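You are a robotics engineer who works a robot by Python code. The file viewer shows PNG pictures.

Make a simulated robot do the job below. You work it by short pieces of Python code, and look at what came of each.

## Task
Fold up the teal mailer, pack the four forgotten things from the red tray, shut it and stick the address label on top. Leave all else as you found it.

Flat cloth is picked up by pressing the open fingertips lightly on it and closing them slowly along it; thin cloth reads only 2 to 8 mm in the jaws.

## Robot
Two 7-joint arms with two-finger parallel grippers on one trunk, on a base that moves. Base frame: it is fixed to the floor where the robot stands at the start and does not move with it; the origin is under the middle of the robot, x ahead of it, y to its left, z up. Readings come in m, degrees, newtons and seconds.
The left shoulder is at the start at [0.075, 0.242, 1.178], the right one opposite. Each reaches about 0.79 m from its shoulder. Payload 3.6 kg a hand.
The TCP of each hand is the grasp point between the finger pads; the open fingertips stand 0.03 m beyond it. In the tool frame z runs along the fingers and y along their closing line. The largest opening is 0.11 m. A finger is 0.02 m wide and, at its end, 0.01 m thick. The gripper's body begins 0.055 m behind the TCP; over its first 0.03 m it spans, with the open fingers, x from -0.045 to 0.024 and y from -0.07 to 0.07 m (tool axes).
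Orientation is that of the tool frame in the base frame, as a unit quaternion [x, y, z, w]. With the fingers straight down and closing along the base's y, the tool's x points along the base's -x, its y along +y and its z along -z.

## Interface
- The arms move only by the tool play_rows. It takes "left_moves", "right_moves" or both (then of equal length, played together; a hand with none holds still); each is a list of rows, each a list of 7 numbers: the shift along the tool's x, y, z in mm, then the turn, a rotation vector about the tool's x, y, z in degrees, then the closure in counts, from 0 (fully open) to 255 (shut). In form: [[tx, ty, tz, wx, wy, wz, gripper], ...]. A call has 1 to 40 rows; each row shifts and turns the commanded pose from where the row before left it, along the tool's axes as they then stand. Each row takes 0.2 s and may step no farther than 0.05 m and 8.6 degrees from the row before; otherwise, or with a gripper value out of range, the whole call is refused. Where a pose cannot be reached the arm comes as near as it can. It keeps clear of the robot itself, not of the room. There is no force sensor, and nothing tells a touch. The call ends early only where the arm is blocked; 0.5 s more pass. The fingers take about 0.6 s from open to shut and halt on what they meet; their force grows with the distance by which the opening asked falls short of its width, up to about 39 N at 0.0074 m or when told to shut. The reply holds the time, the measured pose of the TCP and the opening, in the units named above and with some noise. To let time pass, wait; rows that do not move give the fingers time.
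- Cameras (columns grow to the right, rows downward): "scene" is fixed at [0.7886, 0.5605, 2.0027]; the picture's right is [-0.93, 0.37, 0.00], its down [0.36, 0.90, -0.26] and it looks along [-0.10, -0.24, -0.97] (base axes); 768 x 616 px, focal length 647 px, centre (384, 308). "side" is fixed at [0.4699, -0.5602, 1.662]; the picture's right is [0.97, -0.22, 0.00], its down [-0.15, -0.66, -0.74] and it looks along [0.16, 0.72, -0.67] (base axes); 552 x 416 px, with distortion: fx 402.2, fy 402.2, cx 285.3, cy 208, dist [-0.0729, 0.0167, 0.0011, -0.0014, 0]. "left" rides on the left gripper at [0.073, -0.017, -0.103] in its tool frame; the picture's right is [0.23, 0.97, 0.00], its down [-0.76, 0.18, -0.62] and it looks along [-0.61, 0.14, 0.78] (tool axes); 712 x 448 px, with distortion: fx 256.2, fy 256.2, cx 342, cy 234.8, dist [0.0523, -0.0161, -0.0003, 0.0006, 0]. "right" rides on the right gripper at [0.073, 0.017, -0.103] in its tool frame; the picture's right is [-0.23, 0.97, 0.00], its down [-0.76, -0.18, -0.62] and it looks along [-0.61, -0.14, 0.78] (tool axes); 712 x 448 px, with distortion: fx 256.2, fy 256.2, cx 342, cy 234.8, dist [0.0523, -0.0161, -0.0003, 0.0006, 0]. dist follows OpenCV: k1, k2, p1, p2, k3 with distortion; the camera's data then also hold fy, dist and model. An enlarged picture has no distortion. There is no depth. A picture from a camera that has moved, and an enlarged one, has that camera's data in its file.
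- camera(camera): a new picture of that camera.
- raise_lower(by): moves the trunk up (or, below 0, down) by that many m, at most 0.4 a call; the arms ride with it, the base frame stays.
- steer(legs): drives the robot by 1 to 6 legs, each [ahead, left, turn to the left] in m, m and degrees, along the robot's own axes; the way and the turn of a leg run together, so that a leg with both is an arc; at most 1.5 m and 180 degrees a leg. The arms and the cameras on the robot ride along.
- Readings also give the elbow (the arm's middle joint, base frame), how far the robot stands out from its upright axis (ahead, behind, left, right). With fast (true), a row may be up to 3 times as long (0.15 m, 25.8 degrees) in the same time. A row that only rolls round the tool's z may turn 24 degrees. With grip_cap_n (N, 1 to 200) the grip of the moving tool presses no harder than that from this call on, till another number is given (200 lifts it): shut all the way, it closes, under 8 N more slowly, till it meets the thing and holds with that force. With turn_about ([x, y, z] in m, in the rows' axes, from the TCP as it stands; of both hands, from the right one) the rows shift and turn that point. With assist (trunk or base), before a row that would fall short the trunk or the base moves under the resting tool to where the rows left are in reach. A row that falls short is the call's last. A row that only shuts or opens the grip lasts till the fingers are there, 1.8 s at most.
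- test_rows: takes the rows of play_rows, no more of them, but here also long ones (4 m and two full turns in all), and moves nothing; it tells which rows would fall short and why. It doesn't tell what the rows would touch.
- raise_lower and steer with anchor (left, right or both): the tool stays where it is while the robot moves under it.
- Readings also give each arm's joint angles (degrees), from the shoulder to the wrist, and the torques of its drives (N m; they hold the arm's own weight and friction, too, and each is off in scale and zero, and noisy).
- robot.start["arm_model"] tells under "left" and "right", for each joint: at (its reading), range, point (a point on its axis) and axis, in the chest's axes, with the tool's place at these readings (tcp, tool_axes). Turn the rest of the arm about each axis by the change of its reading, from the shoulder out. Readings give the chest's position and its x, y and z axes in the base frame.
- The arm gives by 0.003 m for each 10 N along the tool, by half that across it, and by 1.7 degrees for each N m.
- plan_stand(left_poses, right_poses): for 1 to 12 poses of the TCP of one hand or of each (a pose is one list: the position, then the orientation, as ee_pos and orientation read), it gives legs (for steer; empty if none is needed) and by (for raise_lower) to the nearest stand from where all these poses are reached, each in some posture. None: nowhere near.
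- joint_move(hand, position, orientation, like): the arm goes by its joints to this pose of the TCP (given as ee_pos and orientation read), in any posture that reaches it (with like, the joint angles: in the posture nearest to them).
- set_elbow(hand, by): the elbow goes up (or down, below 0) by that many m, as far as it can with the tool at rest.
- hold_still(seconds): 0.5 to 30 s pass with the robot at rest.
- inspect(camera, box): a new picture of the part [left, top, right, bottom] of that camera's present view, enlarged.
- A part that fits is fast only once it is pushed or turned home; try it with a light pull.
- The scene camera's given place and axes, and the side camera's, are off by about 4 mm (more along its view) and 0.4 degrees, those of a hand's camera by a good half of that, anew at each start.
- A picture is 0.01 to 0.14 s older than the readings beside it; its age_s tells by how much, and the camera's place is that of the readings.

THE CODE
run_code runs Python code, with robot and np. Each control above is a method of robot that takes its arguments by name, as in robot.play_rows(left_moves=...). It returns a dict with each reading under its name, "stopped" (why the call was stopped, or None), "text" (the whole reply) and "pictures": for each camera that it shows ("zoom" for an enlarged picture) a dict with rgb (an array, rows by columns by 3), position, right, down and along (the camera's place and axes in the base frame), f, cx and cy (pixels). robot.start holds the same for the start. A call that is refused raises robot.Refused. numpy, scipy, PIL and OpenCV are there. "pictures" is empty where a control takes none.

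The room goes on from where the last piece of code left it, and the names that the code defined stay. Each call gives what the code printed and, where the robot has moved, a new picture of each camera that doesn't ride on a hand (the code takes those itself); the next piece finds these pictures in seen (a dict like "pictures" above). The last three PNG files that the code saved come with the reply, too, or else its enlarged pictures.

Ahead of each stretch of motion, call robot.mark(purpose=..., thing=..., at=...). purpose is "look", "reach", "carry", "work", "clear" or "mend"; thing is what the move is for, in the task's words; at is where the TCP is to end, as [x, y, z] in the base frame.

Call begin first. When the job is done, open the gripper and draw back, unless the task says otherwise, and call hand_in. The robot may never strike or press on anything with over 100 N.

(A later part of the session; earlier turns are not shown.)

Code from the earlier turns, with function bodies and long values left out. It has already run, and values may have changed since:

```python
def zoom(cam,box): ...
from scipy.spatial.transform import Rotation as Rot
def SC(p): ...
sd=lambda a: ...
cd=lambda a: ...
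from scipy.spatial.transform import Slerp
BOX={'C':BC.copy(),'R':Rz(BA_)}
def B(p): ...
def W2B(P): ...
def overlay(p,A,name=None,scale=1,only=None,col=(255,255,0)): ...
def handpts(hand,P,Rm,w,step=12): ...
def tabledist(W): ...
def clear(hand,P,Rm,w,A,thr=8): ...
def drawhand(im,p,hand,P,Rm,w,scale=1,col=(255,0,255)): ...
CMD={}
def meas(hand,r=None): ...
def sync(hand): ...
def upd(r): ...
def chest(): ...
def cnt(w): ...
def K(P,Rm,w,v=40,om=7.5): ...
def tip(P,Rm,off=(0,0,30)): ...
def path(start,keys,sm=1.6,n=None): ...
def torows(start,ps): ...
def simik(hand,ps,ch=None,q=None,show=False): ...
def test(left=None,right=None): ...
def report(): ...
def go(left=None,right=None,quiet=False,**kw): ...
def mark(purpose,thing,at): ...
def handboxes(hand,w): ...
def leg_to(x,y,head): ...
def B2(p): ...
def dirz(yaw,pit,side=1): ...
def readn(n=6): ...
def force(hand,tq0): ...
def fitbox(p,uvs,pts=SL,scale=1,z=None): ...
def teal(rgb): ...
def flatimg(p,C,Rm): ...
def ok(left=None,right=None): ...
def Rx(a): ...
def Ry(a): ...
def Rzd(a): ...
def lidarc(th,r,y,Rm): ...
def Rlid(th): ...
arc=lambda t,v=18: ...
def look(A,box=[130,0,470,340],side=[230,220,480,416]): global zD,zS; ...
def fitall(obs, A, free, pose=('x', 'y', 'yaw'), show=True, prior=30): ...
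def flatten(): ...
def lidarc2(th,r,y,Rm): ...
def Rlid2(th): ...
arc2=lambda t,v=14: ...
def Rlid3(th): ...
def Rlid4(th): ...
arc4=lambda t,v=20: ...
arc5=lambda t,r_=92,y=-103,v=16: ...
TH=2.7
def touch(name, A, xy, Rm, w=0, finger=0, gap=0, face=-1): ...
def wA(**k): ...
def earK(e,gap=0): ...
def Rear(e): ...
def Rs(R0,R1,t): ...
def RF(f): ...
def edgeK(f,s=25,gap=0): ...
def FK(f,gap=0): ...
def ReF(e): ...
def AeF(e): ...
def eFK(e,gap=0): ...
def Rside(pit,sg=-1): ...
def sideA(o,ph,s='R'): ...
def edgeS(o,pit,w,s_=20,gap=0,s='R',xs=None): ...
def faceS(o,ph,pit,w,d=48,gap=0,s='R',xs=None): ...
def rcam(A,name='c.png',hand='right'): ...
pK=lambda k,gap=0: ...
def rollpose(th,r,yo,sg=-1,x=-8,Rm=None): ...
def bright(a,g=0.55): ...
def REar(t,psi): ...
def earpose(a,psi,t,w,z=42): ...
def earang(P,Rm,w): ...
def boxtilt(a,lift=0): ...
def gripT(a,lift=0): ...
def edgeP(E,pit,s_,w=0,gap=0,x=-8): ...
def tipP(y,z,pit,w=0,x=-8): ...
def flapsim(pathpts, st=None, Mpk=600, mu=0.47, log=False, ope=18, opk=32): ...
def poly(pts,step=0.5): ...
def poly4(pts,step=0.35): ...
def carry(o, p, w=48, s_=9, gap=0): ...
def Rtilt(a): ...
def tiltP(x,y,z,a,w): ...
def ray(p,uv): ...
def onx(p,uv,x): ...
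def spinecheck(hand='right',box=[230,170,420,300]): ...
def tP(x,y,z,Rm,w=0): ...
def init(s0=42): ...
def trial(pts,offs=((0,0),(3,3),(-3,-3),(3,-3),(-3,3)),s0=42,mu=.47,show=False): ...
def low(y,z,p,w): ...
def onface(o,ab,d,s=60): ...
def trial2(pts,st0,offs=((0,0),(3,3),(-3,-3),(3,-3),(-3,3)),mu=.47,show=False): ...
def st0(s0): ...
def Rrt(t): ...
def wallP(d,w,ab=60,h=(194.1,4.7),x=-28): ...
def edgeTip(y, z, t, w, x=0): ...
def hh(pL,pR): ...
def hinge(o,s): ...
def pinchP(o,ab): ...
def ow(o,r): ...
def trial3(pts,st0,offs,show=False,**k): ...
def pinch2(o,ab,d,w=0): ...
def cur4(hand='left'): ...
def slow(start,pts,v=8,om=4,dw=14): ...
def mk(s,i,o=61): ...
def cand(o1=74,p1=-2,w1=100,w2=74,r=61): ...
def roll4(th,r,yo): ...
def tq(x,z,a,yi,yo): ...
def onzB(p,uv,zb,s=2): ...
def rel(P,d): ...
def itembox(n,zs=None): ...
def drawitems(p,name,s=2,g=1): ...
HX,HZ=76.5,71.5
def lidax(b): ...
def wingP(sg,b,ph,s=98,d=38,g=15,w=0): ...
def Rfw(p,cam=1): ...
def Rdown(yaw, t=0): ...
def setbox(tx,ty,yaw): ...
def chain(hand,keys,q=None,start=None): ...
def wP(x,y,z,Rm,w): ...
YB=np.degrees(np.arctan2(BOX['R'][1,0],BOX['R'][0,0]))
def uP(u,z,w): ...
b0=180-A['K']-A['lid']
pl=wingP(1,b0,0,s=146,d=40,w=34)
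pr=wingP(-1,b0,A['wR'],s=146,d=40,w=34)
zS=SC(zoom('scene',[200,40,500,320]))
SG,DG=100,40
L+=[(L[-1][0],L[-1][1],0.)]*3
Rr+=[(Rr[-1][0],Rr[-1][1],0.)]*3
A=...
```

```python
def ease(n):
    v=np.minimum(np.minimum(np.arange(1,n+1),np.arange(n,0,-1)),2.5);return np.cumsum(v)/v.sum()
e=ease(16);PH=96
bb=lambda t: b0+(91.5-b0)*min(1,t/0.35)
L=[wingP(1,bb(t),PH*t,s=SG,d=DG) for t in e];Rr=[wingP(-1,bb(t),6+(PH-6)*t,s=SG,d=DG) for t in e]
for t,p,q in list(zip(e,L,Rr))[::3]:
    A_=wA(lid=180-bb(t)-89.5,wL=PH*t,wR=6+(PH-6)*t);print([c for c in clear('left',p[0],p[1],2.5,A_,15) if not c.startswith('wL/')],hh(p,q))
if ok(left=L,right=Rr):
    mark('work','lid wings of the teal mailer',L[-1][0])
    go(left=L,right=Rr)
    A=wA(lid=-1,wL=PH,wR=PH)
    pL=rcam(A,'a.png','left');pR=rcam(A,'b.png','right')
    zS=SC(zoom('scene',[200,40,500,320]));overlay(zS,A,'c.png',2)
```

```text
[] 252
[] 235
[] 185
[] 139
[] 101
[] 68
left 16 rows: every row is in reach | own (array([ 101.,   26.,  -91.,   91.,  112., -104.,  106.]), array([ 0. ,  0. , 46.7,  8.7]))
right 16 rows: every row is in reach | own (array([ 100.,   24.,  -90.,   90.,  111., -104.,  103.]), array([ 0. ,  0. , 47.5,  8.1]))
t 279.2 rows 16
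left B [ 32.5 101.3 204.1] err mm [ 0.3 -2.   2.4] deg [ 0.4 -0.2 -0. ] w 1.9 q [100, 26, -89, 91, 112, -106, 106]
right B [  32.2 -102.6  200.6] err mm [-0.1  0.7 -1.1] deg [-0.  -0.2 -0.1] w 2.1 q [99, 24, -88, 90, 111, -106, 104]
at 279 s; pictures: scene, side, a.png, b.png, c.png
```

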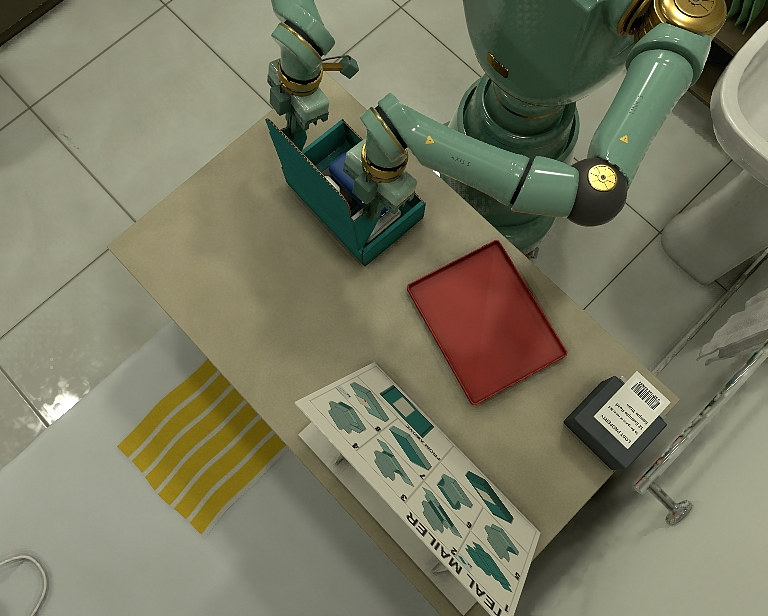

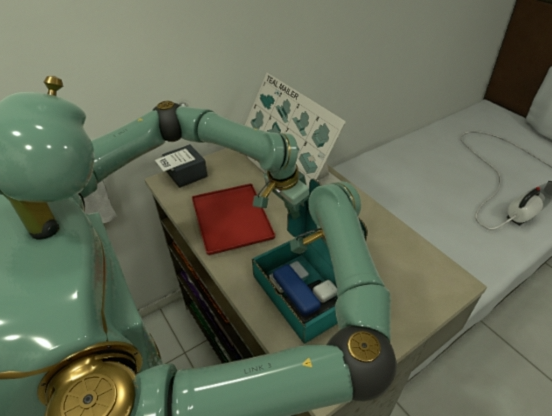

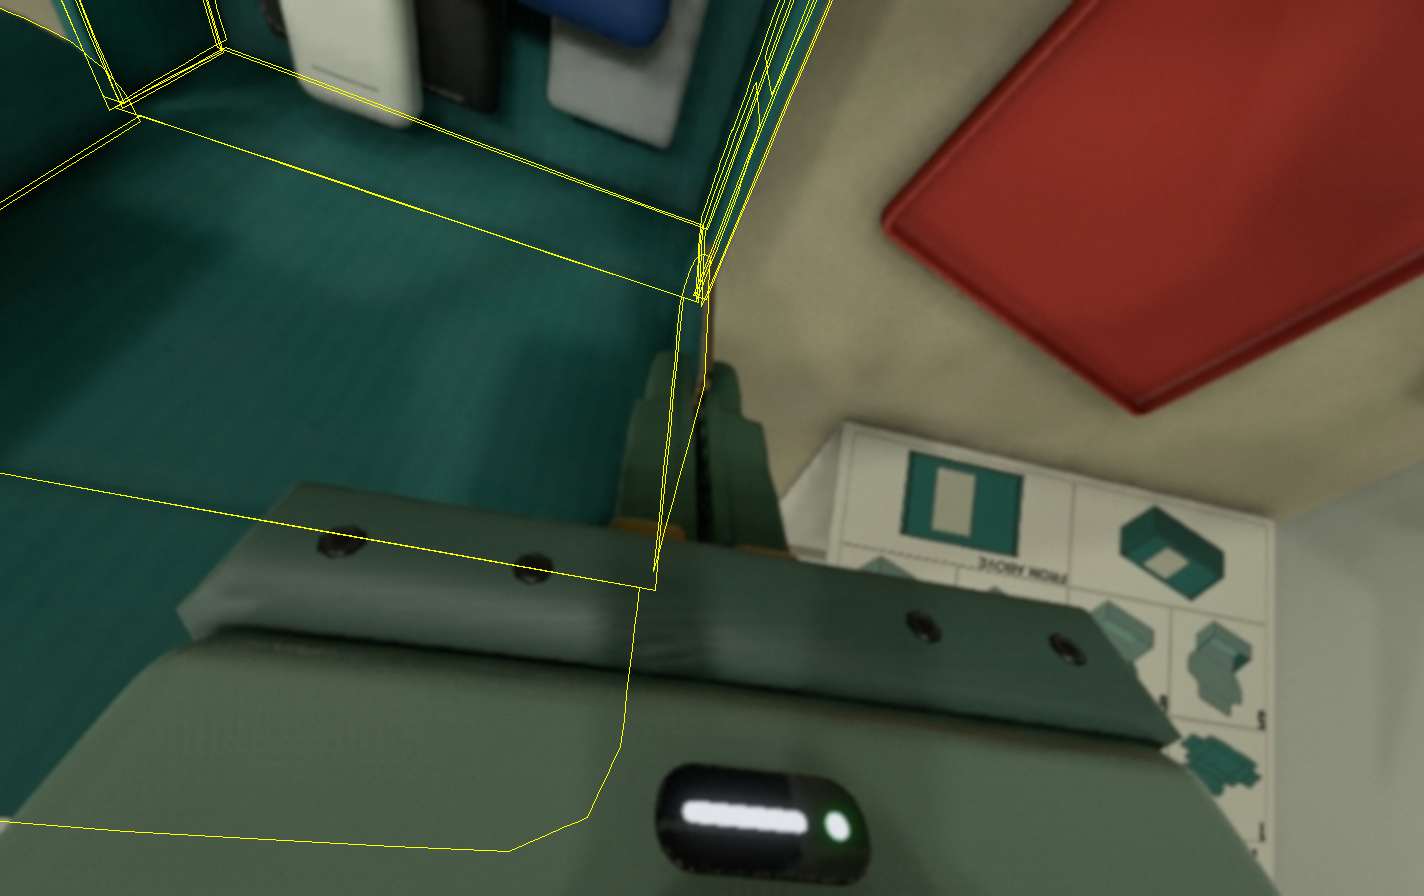

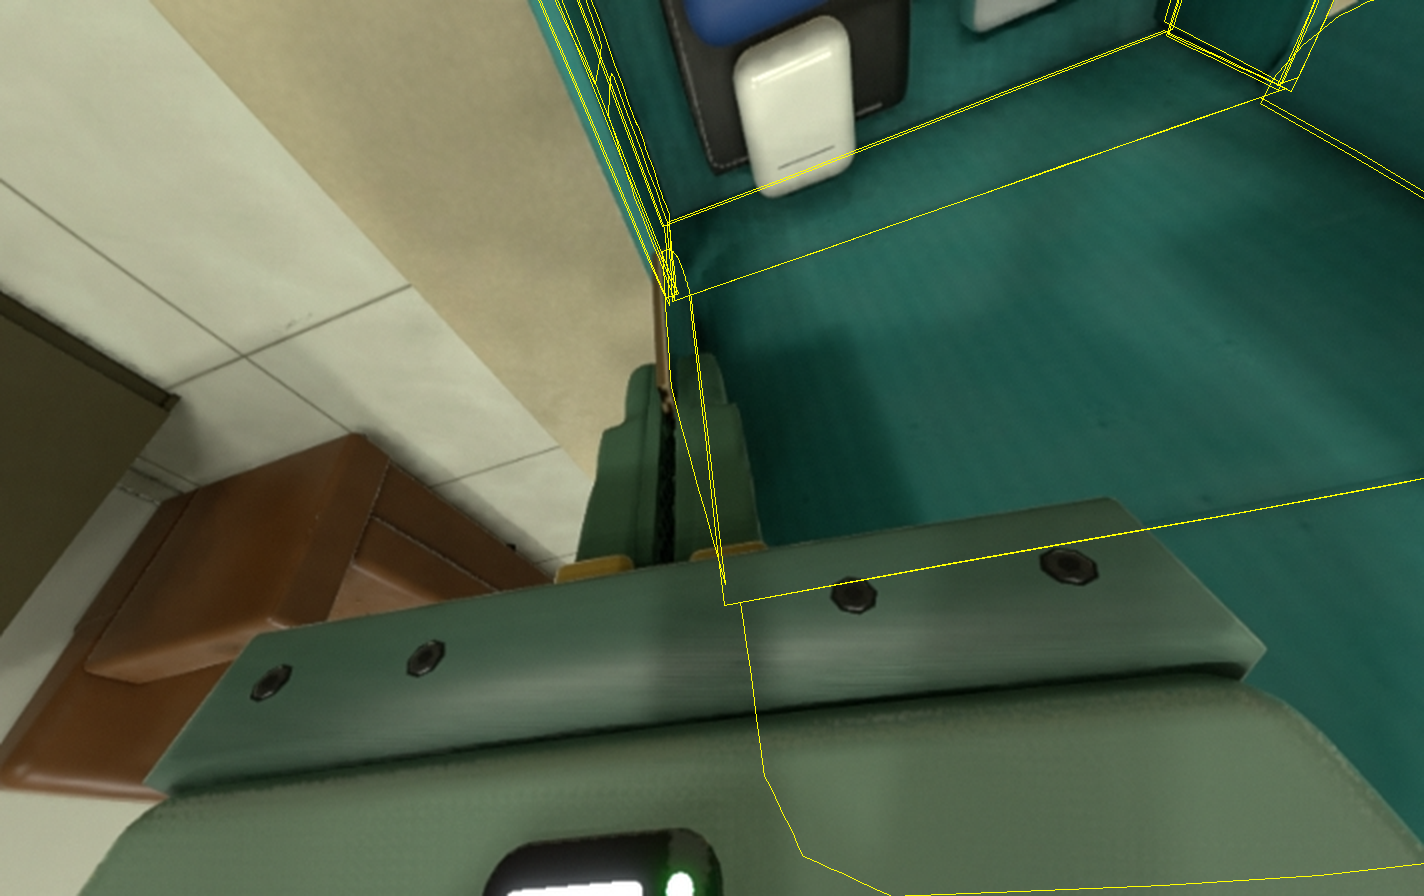

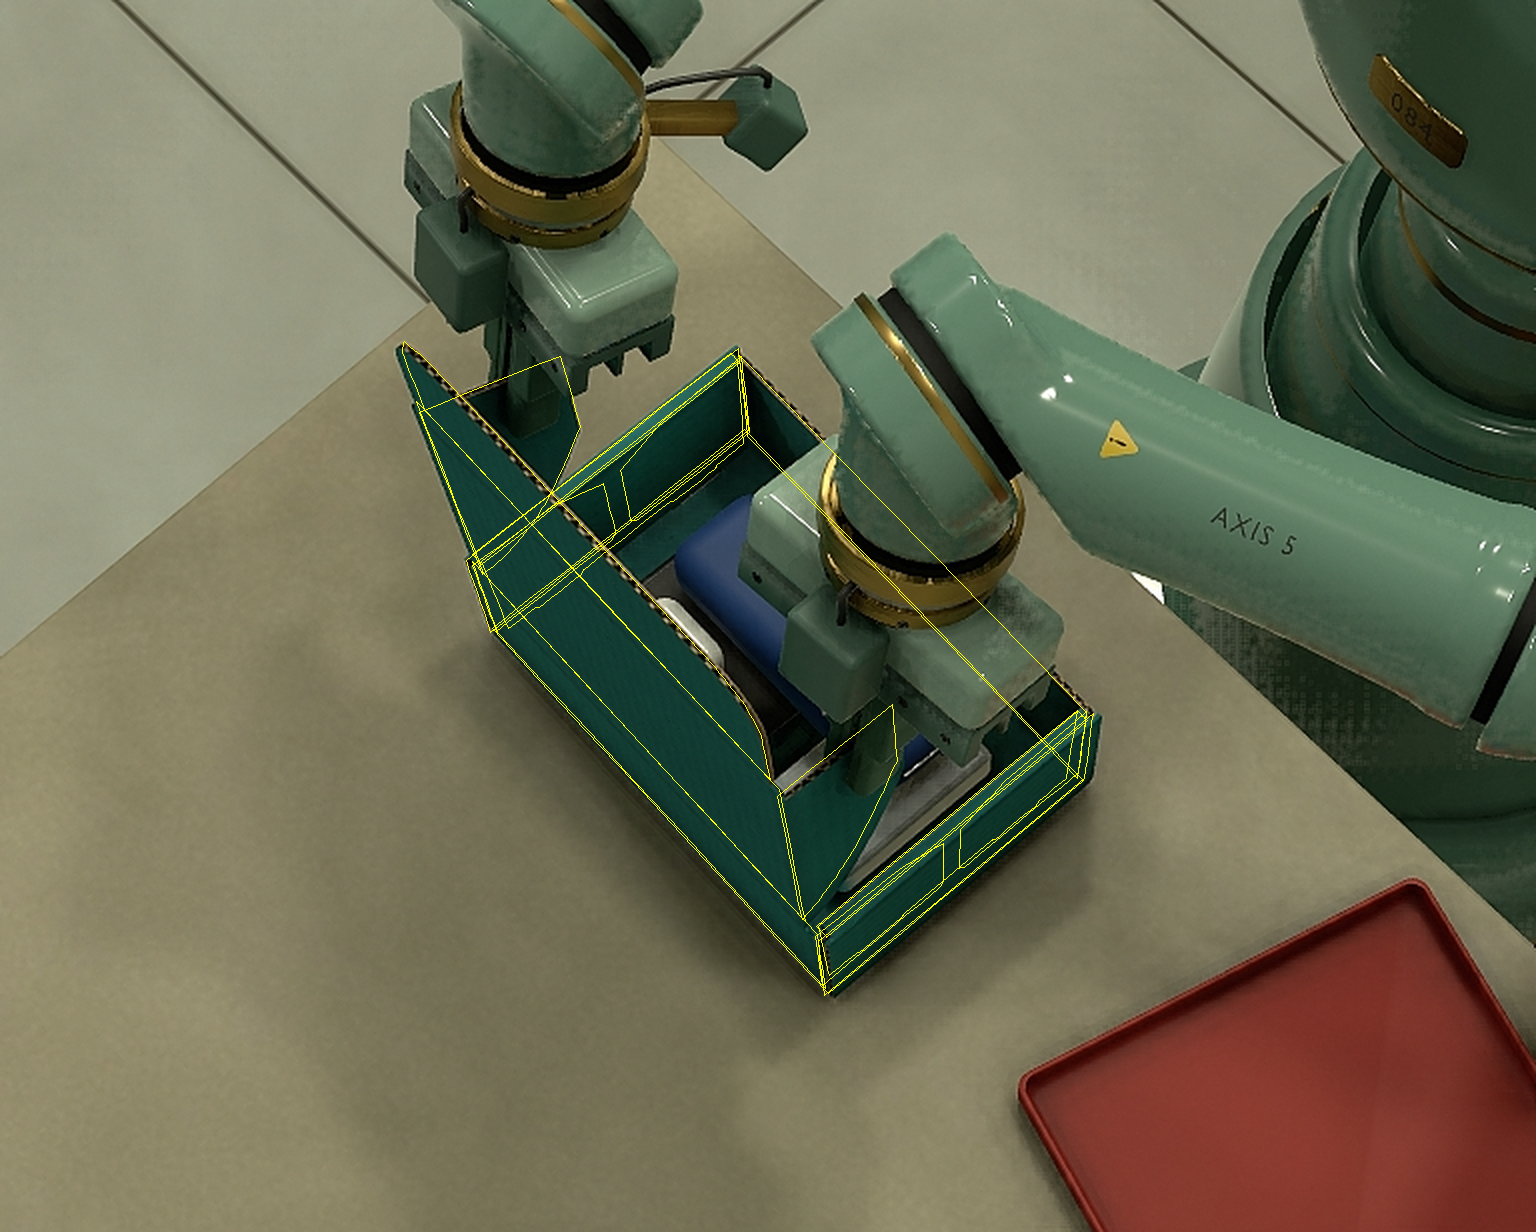

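```python
e=ease(14);B1=34
bs=91.5+(B1-91.5)*e
L=[wingP(1,b,PH,s=SG,d=DG) for b in bs];Rr=[wingP(-1,b,PH,s=SG,d=DG) for b in bs]
for b,p,q in list(zip(bs,L,Rr))[-4:]:
    A_=wA(lid=180-b-89.5);print(round(b),[c for c in clear('left',p[0],p[1],2.5,A_,20) if not c.startswith('wL/')],hh(p,q))
if ok(left=L,right=Rr):
    mark('work','lid of the teal mailer',L[-1][0])
    go(left=L[:8],right=Rr[:8]) if False else go(left=L,right=Rr)
    A=wA(lid=180-B1-89.5)
    pL=rcam(A,'c.png','left');look(A,box=[230,60,500,320],side=[200,170,420,370])
```

```text
44 ['tuck/block 18'] 68
40 ['tuck/block 18'] 68
36 ['tuck/block 18', 'oL/f+ 17', 'sL/f+ 18', 'iL/f+ 17'] 68
34 ['tuck/block 18', 'eFL/f+ 18', 'oL/f+ 14', 'sL/f+ 14', 'iL/f+ 13'] 68
left 14 rows: every row is in reach | own (array([  51.,   33.,  -86.,  124.,   10., -113.,  130.]), array([ 0. ,  0. , 16.1, 11.4]))
right 14 rows: every row is in reach | own (array([  52.,   33.,  -86.,  124.,    9., -110.,  128.]), array([ 0. ,  0. , 16.7, 11.1]))
t 282.4 rows 14
left B [-57.1 101.8 106.3] err mm [ 0.  -1.6  2.2] deg [ 0.1  0.5 -0.1] w 1.7 q [72, 31, -107, 125, 28, -124, 153]
right B [ -56.3 -102.1  102.8] err mm [ 0.7  1.2 -1.3] deg [-0.2 -0.1  0. ] w 2.2 q [73, 30, -108, 124, 25, -120, 151]
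at 282 s; pictures: scene, side, c.png, a.png, b.png
```

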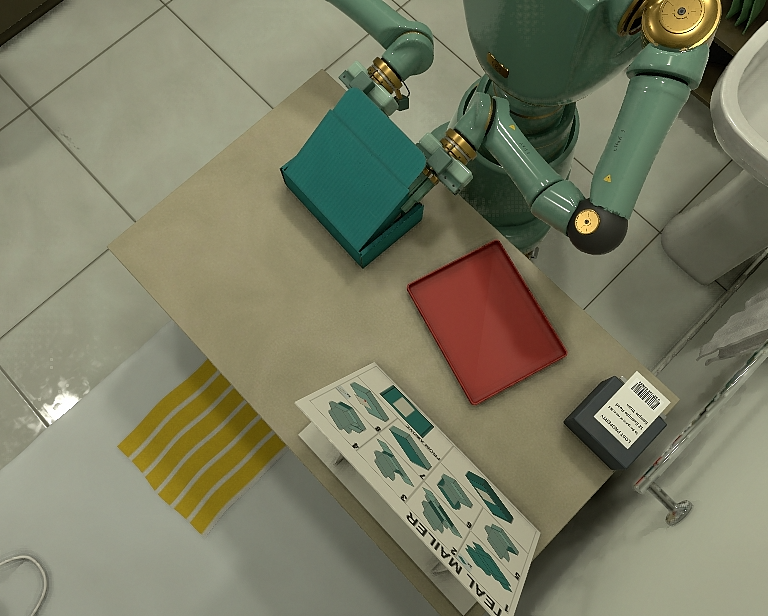

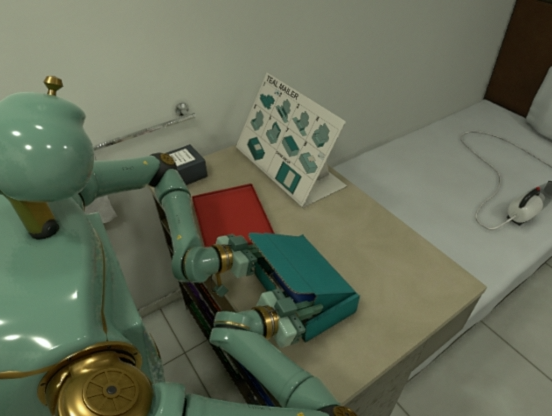

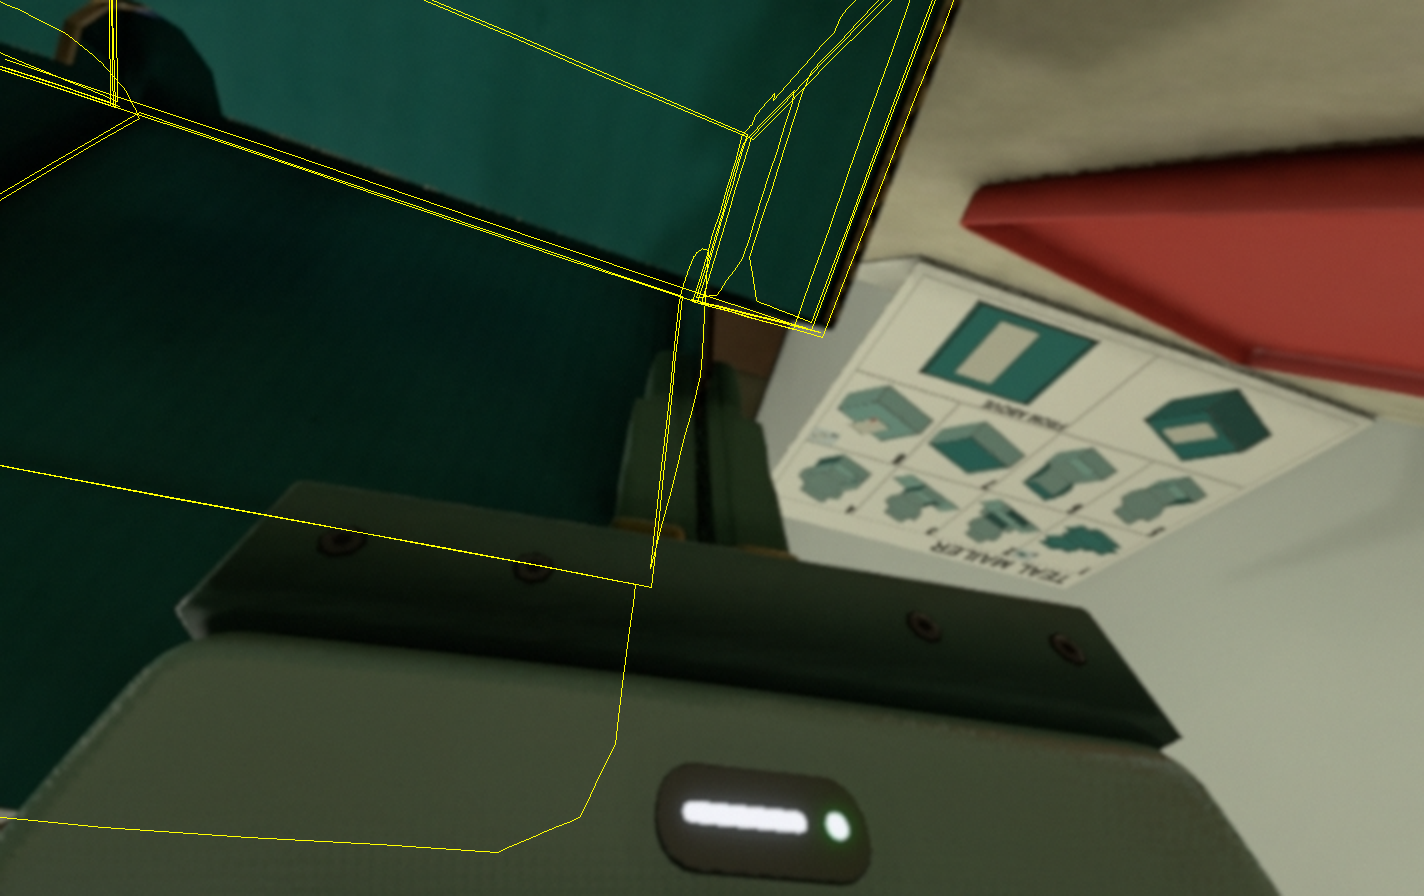

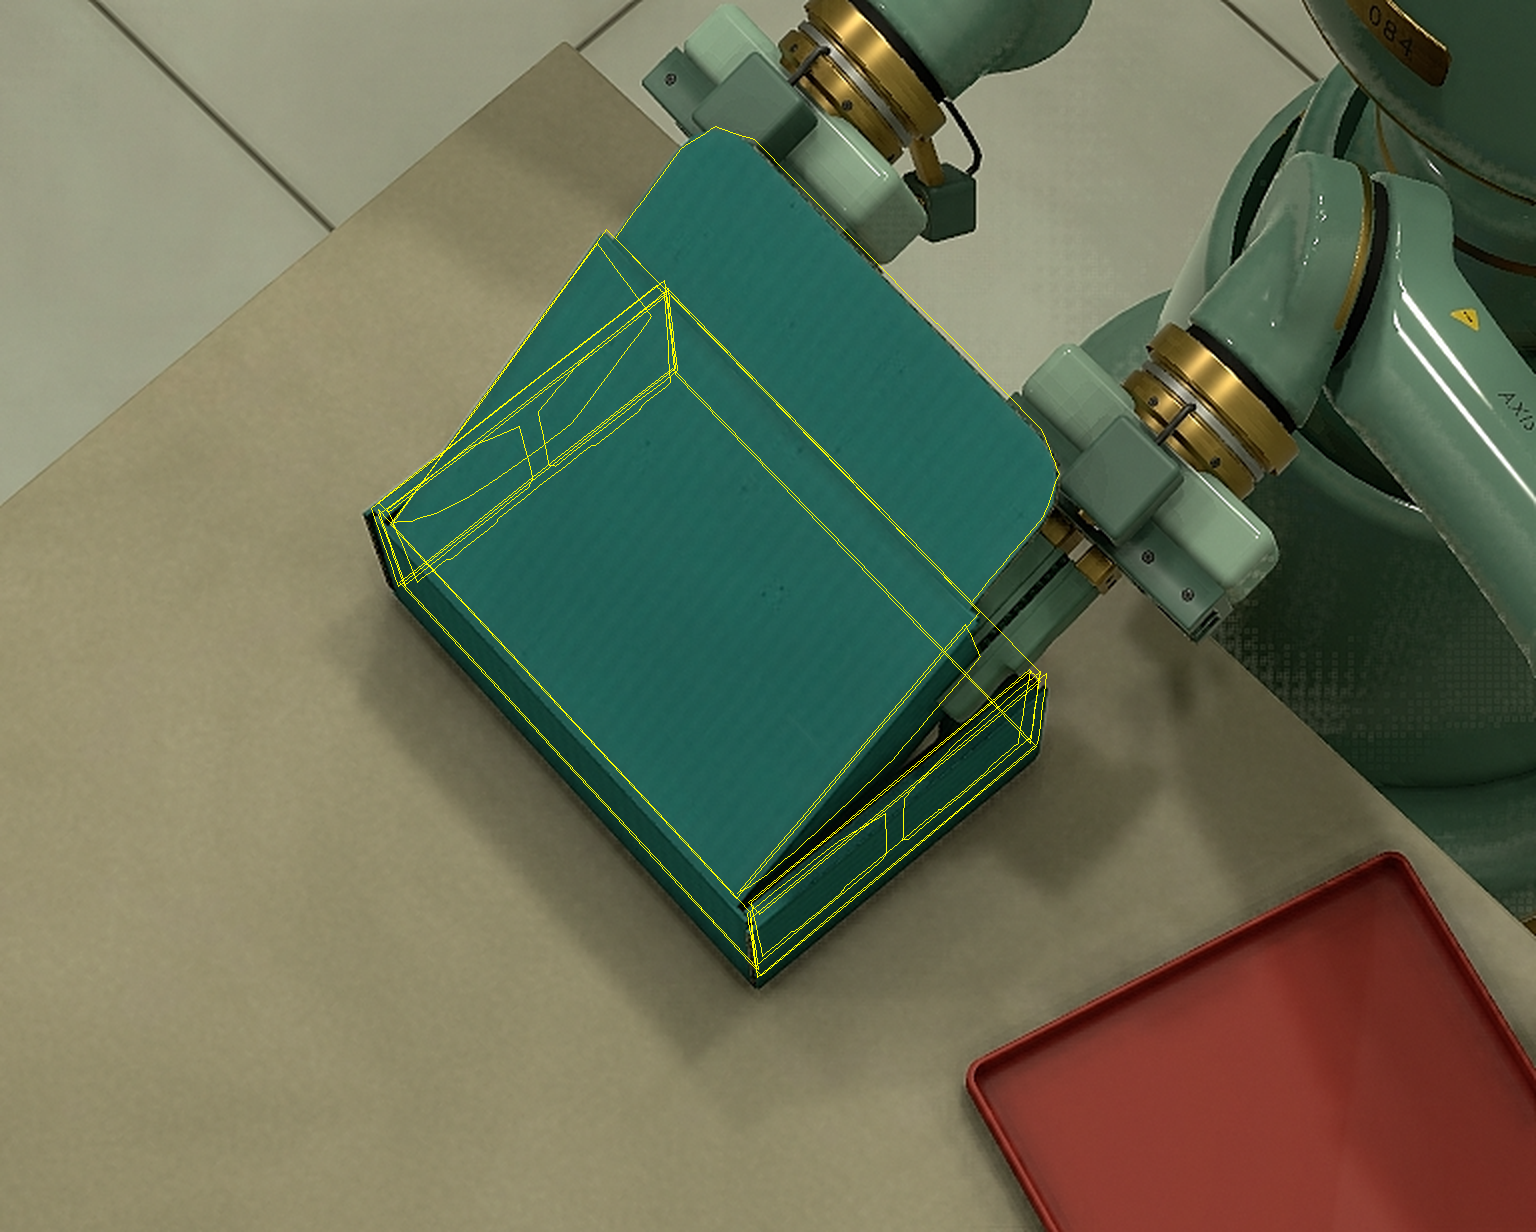

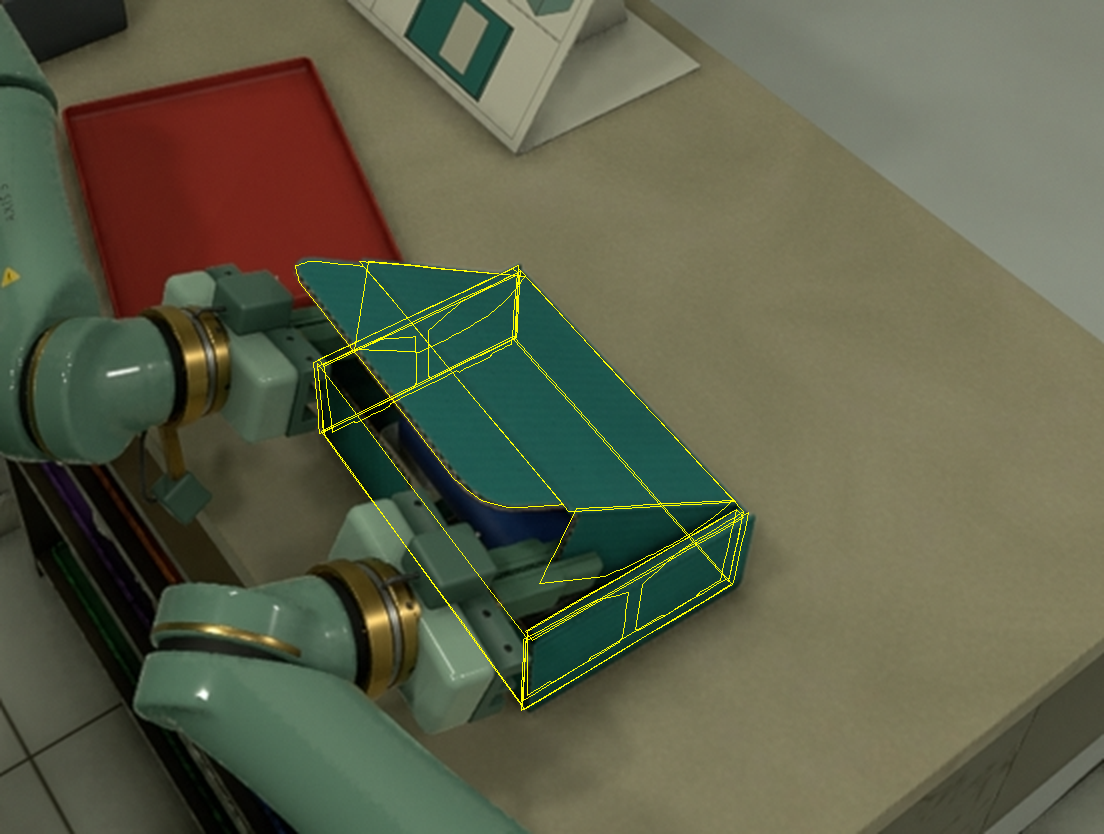

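```python
def Hb(b): return np.array([HX-149.5*cd(b),HZ+149.5*sd(b)])
def tuckP(be,psi,b,p,w,gap=0,y=0):
    t=be-psi;dr=np.array([-cd(t),sd(t)]);nt=np.array([sd(t),cd(t)]);c=np.array([sd(p),cd(p)])
    q=Hb(be)+b*dr+(TH+gap)*nt;Fi=q+(10*c if cd(p-t)>0 else 0);T_=Fi+w/2*c
    return tP(T_[0],y,T_[1],Rfw(p),w)
def vP(be,psi,b,a,gap=0,y=0):
    t=be-psi;Fi=Hb(be)+b*np.array([-cd(t),sd(t)])+TH*np.array([sd(t),cd(t)]);Ri=Hb(be)+a*np.array([cd(be),-sd(be)])+(TH+gap)*np.array([sd(be),cd(be)])
    d=Ri-Fi;w=np.linalg.norm(d);p=np.degrees(np.arctan2(d[0],d[1]));T_=(Fi+Ri)/2
    return tP(T_[0],y,T_[1],Rfw(p),w)
def mixR(Ra,Rb_,t): return Slerp([0,1],Rot.from_matrix([Ra,Rb_]))(t).as_matrix()
A=wA(wL=90,wR=90)
def backoff(sg):
    r0=wingP(sg,B1,91,s=SG,d=DG,w=16);Rm=r0[1];return r0,(r0[0]-Rm[:,2]*0.040+BOX['R'][:,1]*sg*0.002,Rm,16)
r0,r1=backoff(1);R0=r0[1];R1=Rfw(72)
L=path(CMD['left'],[K(*r0,3,3),K(*r1,16),K(*tP(-72,160,140,mixR(R0,R1,.3),16),30),K(*tP(-72,158,205,mixR(R0,R1,.62),30),34),K(*tP(-66,100,232,mixR(R0,R1,.88),55),34),K(*tuckP(B1,0,57,72,67,gap=26),30),K(*tuckP(B1,0,57,72,67,gap=7),10)],sm=1.5)
for p in L: print(W2B(p[0]).round(),round(p[2]),clear('left',*p,A,12),hh(p,CMD['right']))
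print(ok(left=L))
```

```text
[-57. 104. 104.] 3 ['wL/f+ -1'] 70
[-58. 106. 104.] 11 ['wL/f- 5'] 74
[-65. 108. 107.] 16 ['wL/f- 6'] 77
[-79. 109. 112.] 16 ['wL/f- 5'] 78
[-91. 111. 117.] 16 ['wL/f- 9'] 82
[-95. 121. 125.] 16 [] 96
[-96. 134. 135.] 16 [] 111
[-96. 147. 144.] 16 [] 126
[-96. 159. 154.] 16 [] 140
[-96. 164. 167.] 18 [] 149
[-94. 164. 183.] 21 [] 155
[-93. 164. 199.] 24 [] 163
[-91. 164. 215.] 27 [] 171
[-89. 159. 228.] 31 [] 176
[-86. 145. 238.] 38 [] 167
[-83. 128. 246.] 44 [] 155
[-80. 111. 255.] 51 [] 144
[-74.  89. 258.] 56 [] 129
[-66.  62. 257.] 60 [] 108
[-57.  35. 255.] 63 [] 89
[-50.  10. 253.] 66 [] 74
[-51.   0. 247.] 67 [] 64
[-55.   0. 240.] 67 [] 57
[-57.   0. 237.] 67 ['tuck/f- 11'] 55
left 24 rows: left hand would fall short: row 9, 10, 11, 12, 13, 14 (row 9: joint 4 at its end (1 is at the shoulder); short by 0.012 m and 5.0 degrees; another posture of the arm reaches the last pose; with assist the robot looks for a place from which the rows are in reach) | own (array([ 108.,   14.,  -91.,  104.,  115., -108.,   36.]), array([12.4,  0.9,  0. , 12.1]))
False
at 282 s; pictures: scene, side
```

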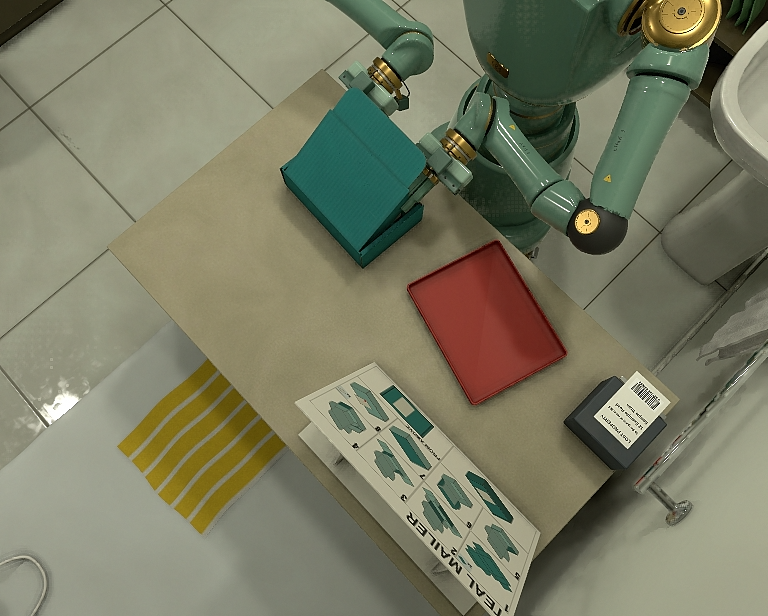

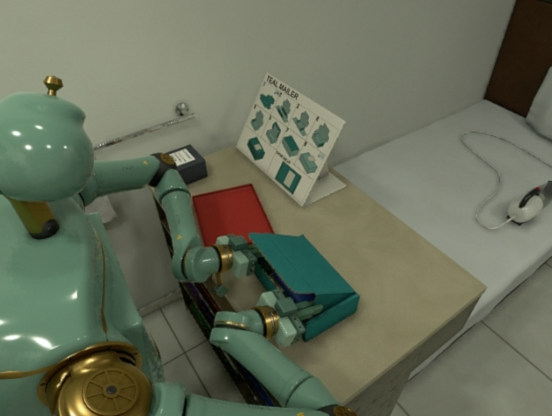

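```python
L=path(CMD['left'],[K(*r0,3,3),K(*r1,16),K(*tP(-58,140,114,mixR(R0,R1,.14),16),24),K(*tP(-22,156,165,mixR(R0,R1,.45),16),34),K(*tP(-28,128,214,mixR(R0,R1,.75),40),34),K(*tuckP(B1,0,57,72,67,gap=26,y=25),32),K(*tuckP(B1,0,57,72,67,gap=7),14)],sm=1.5)
for p in L: print(W2B(p[0]).round(),round(p[2]),clear('left',*p,A,12),hh(p,CMD['right']))
print(ok(left=L))
```

```text
[-57. 104. 104.] 3 ['wL/f+ -1'] 70
[-58. 106. 104.] 11 ['wL/f- 5'] 74
[-66. 108. 107.] 16 ['wL/f- 6'] 77
[-80. 109. 112.] 16 ['wL/f- 5'] 78
[-91. 113. 117.] 16 ['wL/f- 9'] 83
[-90. 126. 122.] 16 ['wL/f- 10'] 101
[-84. 140. 129.] 16 [] 117
[-75. 147. 141.] 16 [] 127
[-66. 152. 154.] 16 [] 135
[-56. 156. 168.] 16 [] 145
[-47. 159. 181.] 17 [] 154
[-44. 157. 194.] 20 [] 159
[-43. 150. 207.] 26 [] 160
[-43. 143. 220.] 32 [] 163
[-43. 134. 233.] 37 [] 165
[-43. 115. 241.] 44 [] 149
[-44.  85. 245.] 52 [] 124
[-46.  54. 249.] 60 [] 102
[-47.  28. 250.] 66 [] 84
[-51.  13. 245.] 67 [] 71
[-56.   4. 239.] 67 [] 59
[-57.   0. 237.] 67 ['tuck/f- 11'] 55
left 22 rows: every row is in reach | own (array([ 107.,   14.,  -91.,  104.,  115., -109.,   36.]), array([ 0. ,  0. ,  4.4, 10.1]))
True
at 282 s; pictures: scene, side
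```

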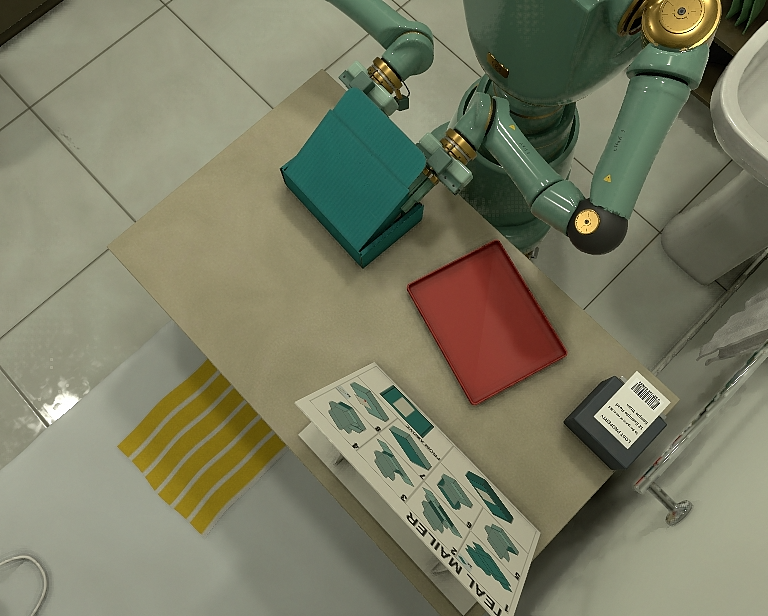

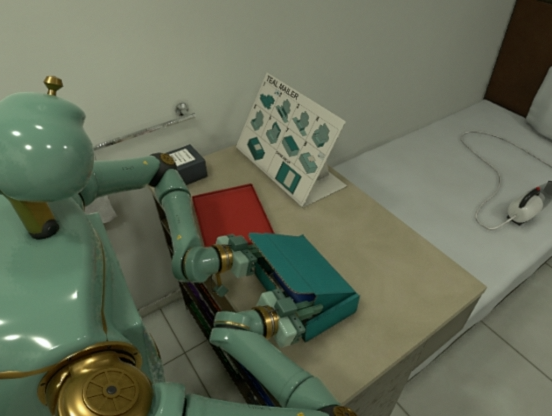

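```python
L2=[(L[0][0],L[0][1],16.),(L[1][0],L[1][1],16.),(L[1][0],L[1][1],16.)]+L[2:]
if ok(left=L2):
    mark('reach','tuck flap of the teal mailer',L2[-1][0])
    go(left=L2,grip_cap_n=200)
    pL=rcam(A,'c.png','left');look(A,box=[230,60,500,320],side=[200,170,420,370])
```

```text
left 23 rows: every row is in reach | own (array([ 107.,   14.,  -90.,  104.,  115., -109.,   36.]), array([ 0. ,  0. ,  4.4, 10.1]))
t 287.6 rows 23
left B [-56.3  -0.9 237.8] err mm [ 0.9 -0.9  0.8] deg [ 0.  -0.  -0.1] w 66.8 q [128, 10, -113, 104, 118, -80, 24]
right B [ -56.3 -102.   102.9] err mm [ 0.8  1.3 -1.2] deg [-0.1 -0.1 -0.2] w 2.2 q [72, 30, -108, 124, 25, -120, 151]
at 288 s; pictures: scene, side, c.png, a.png, b.png
```

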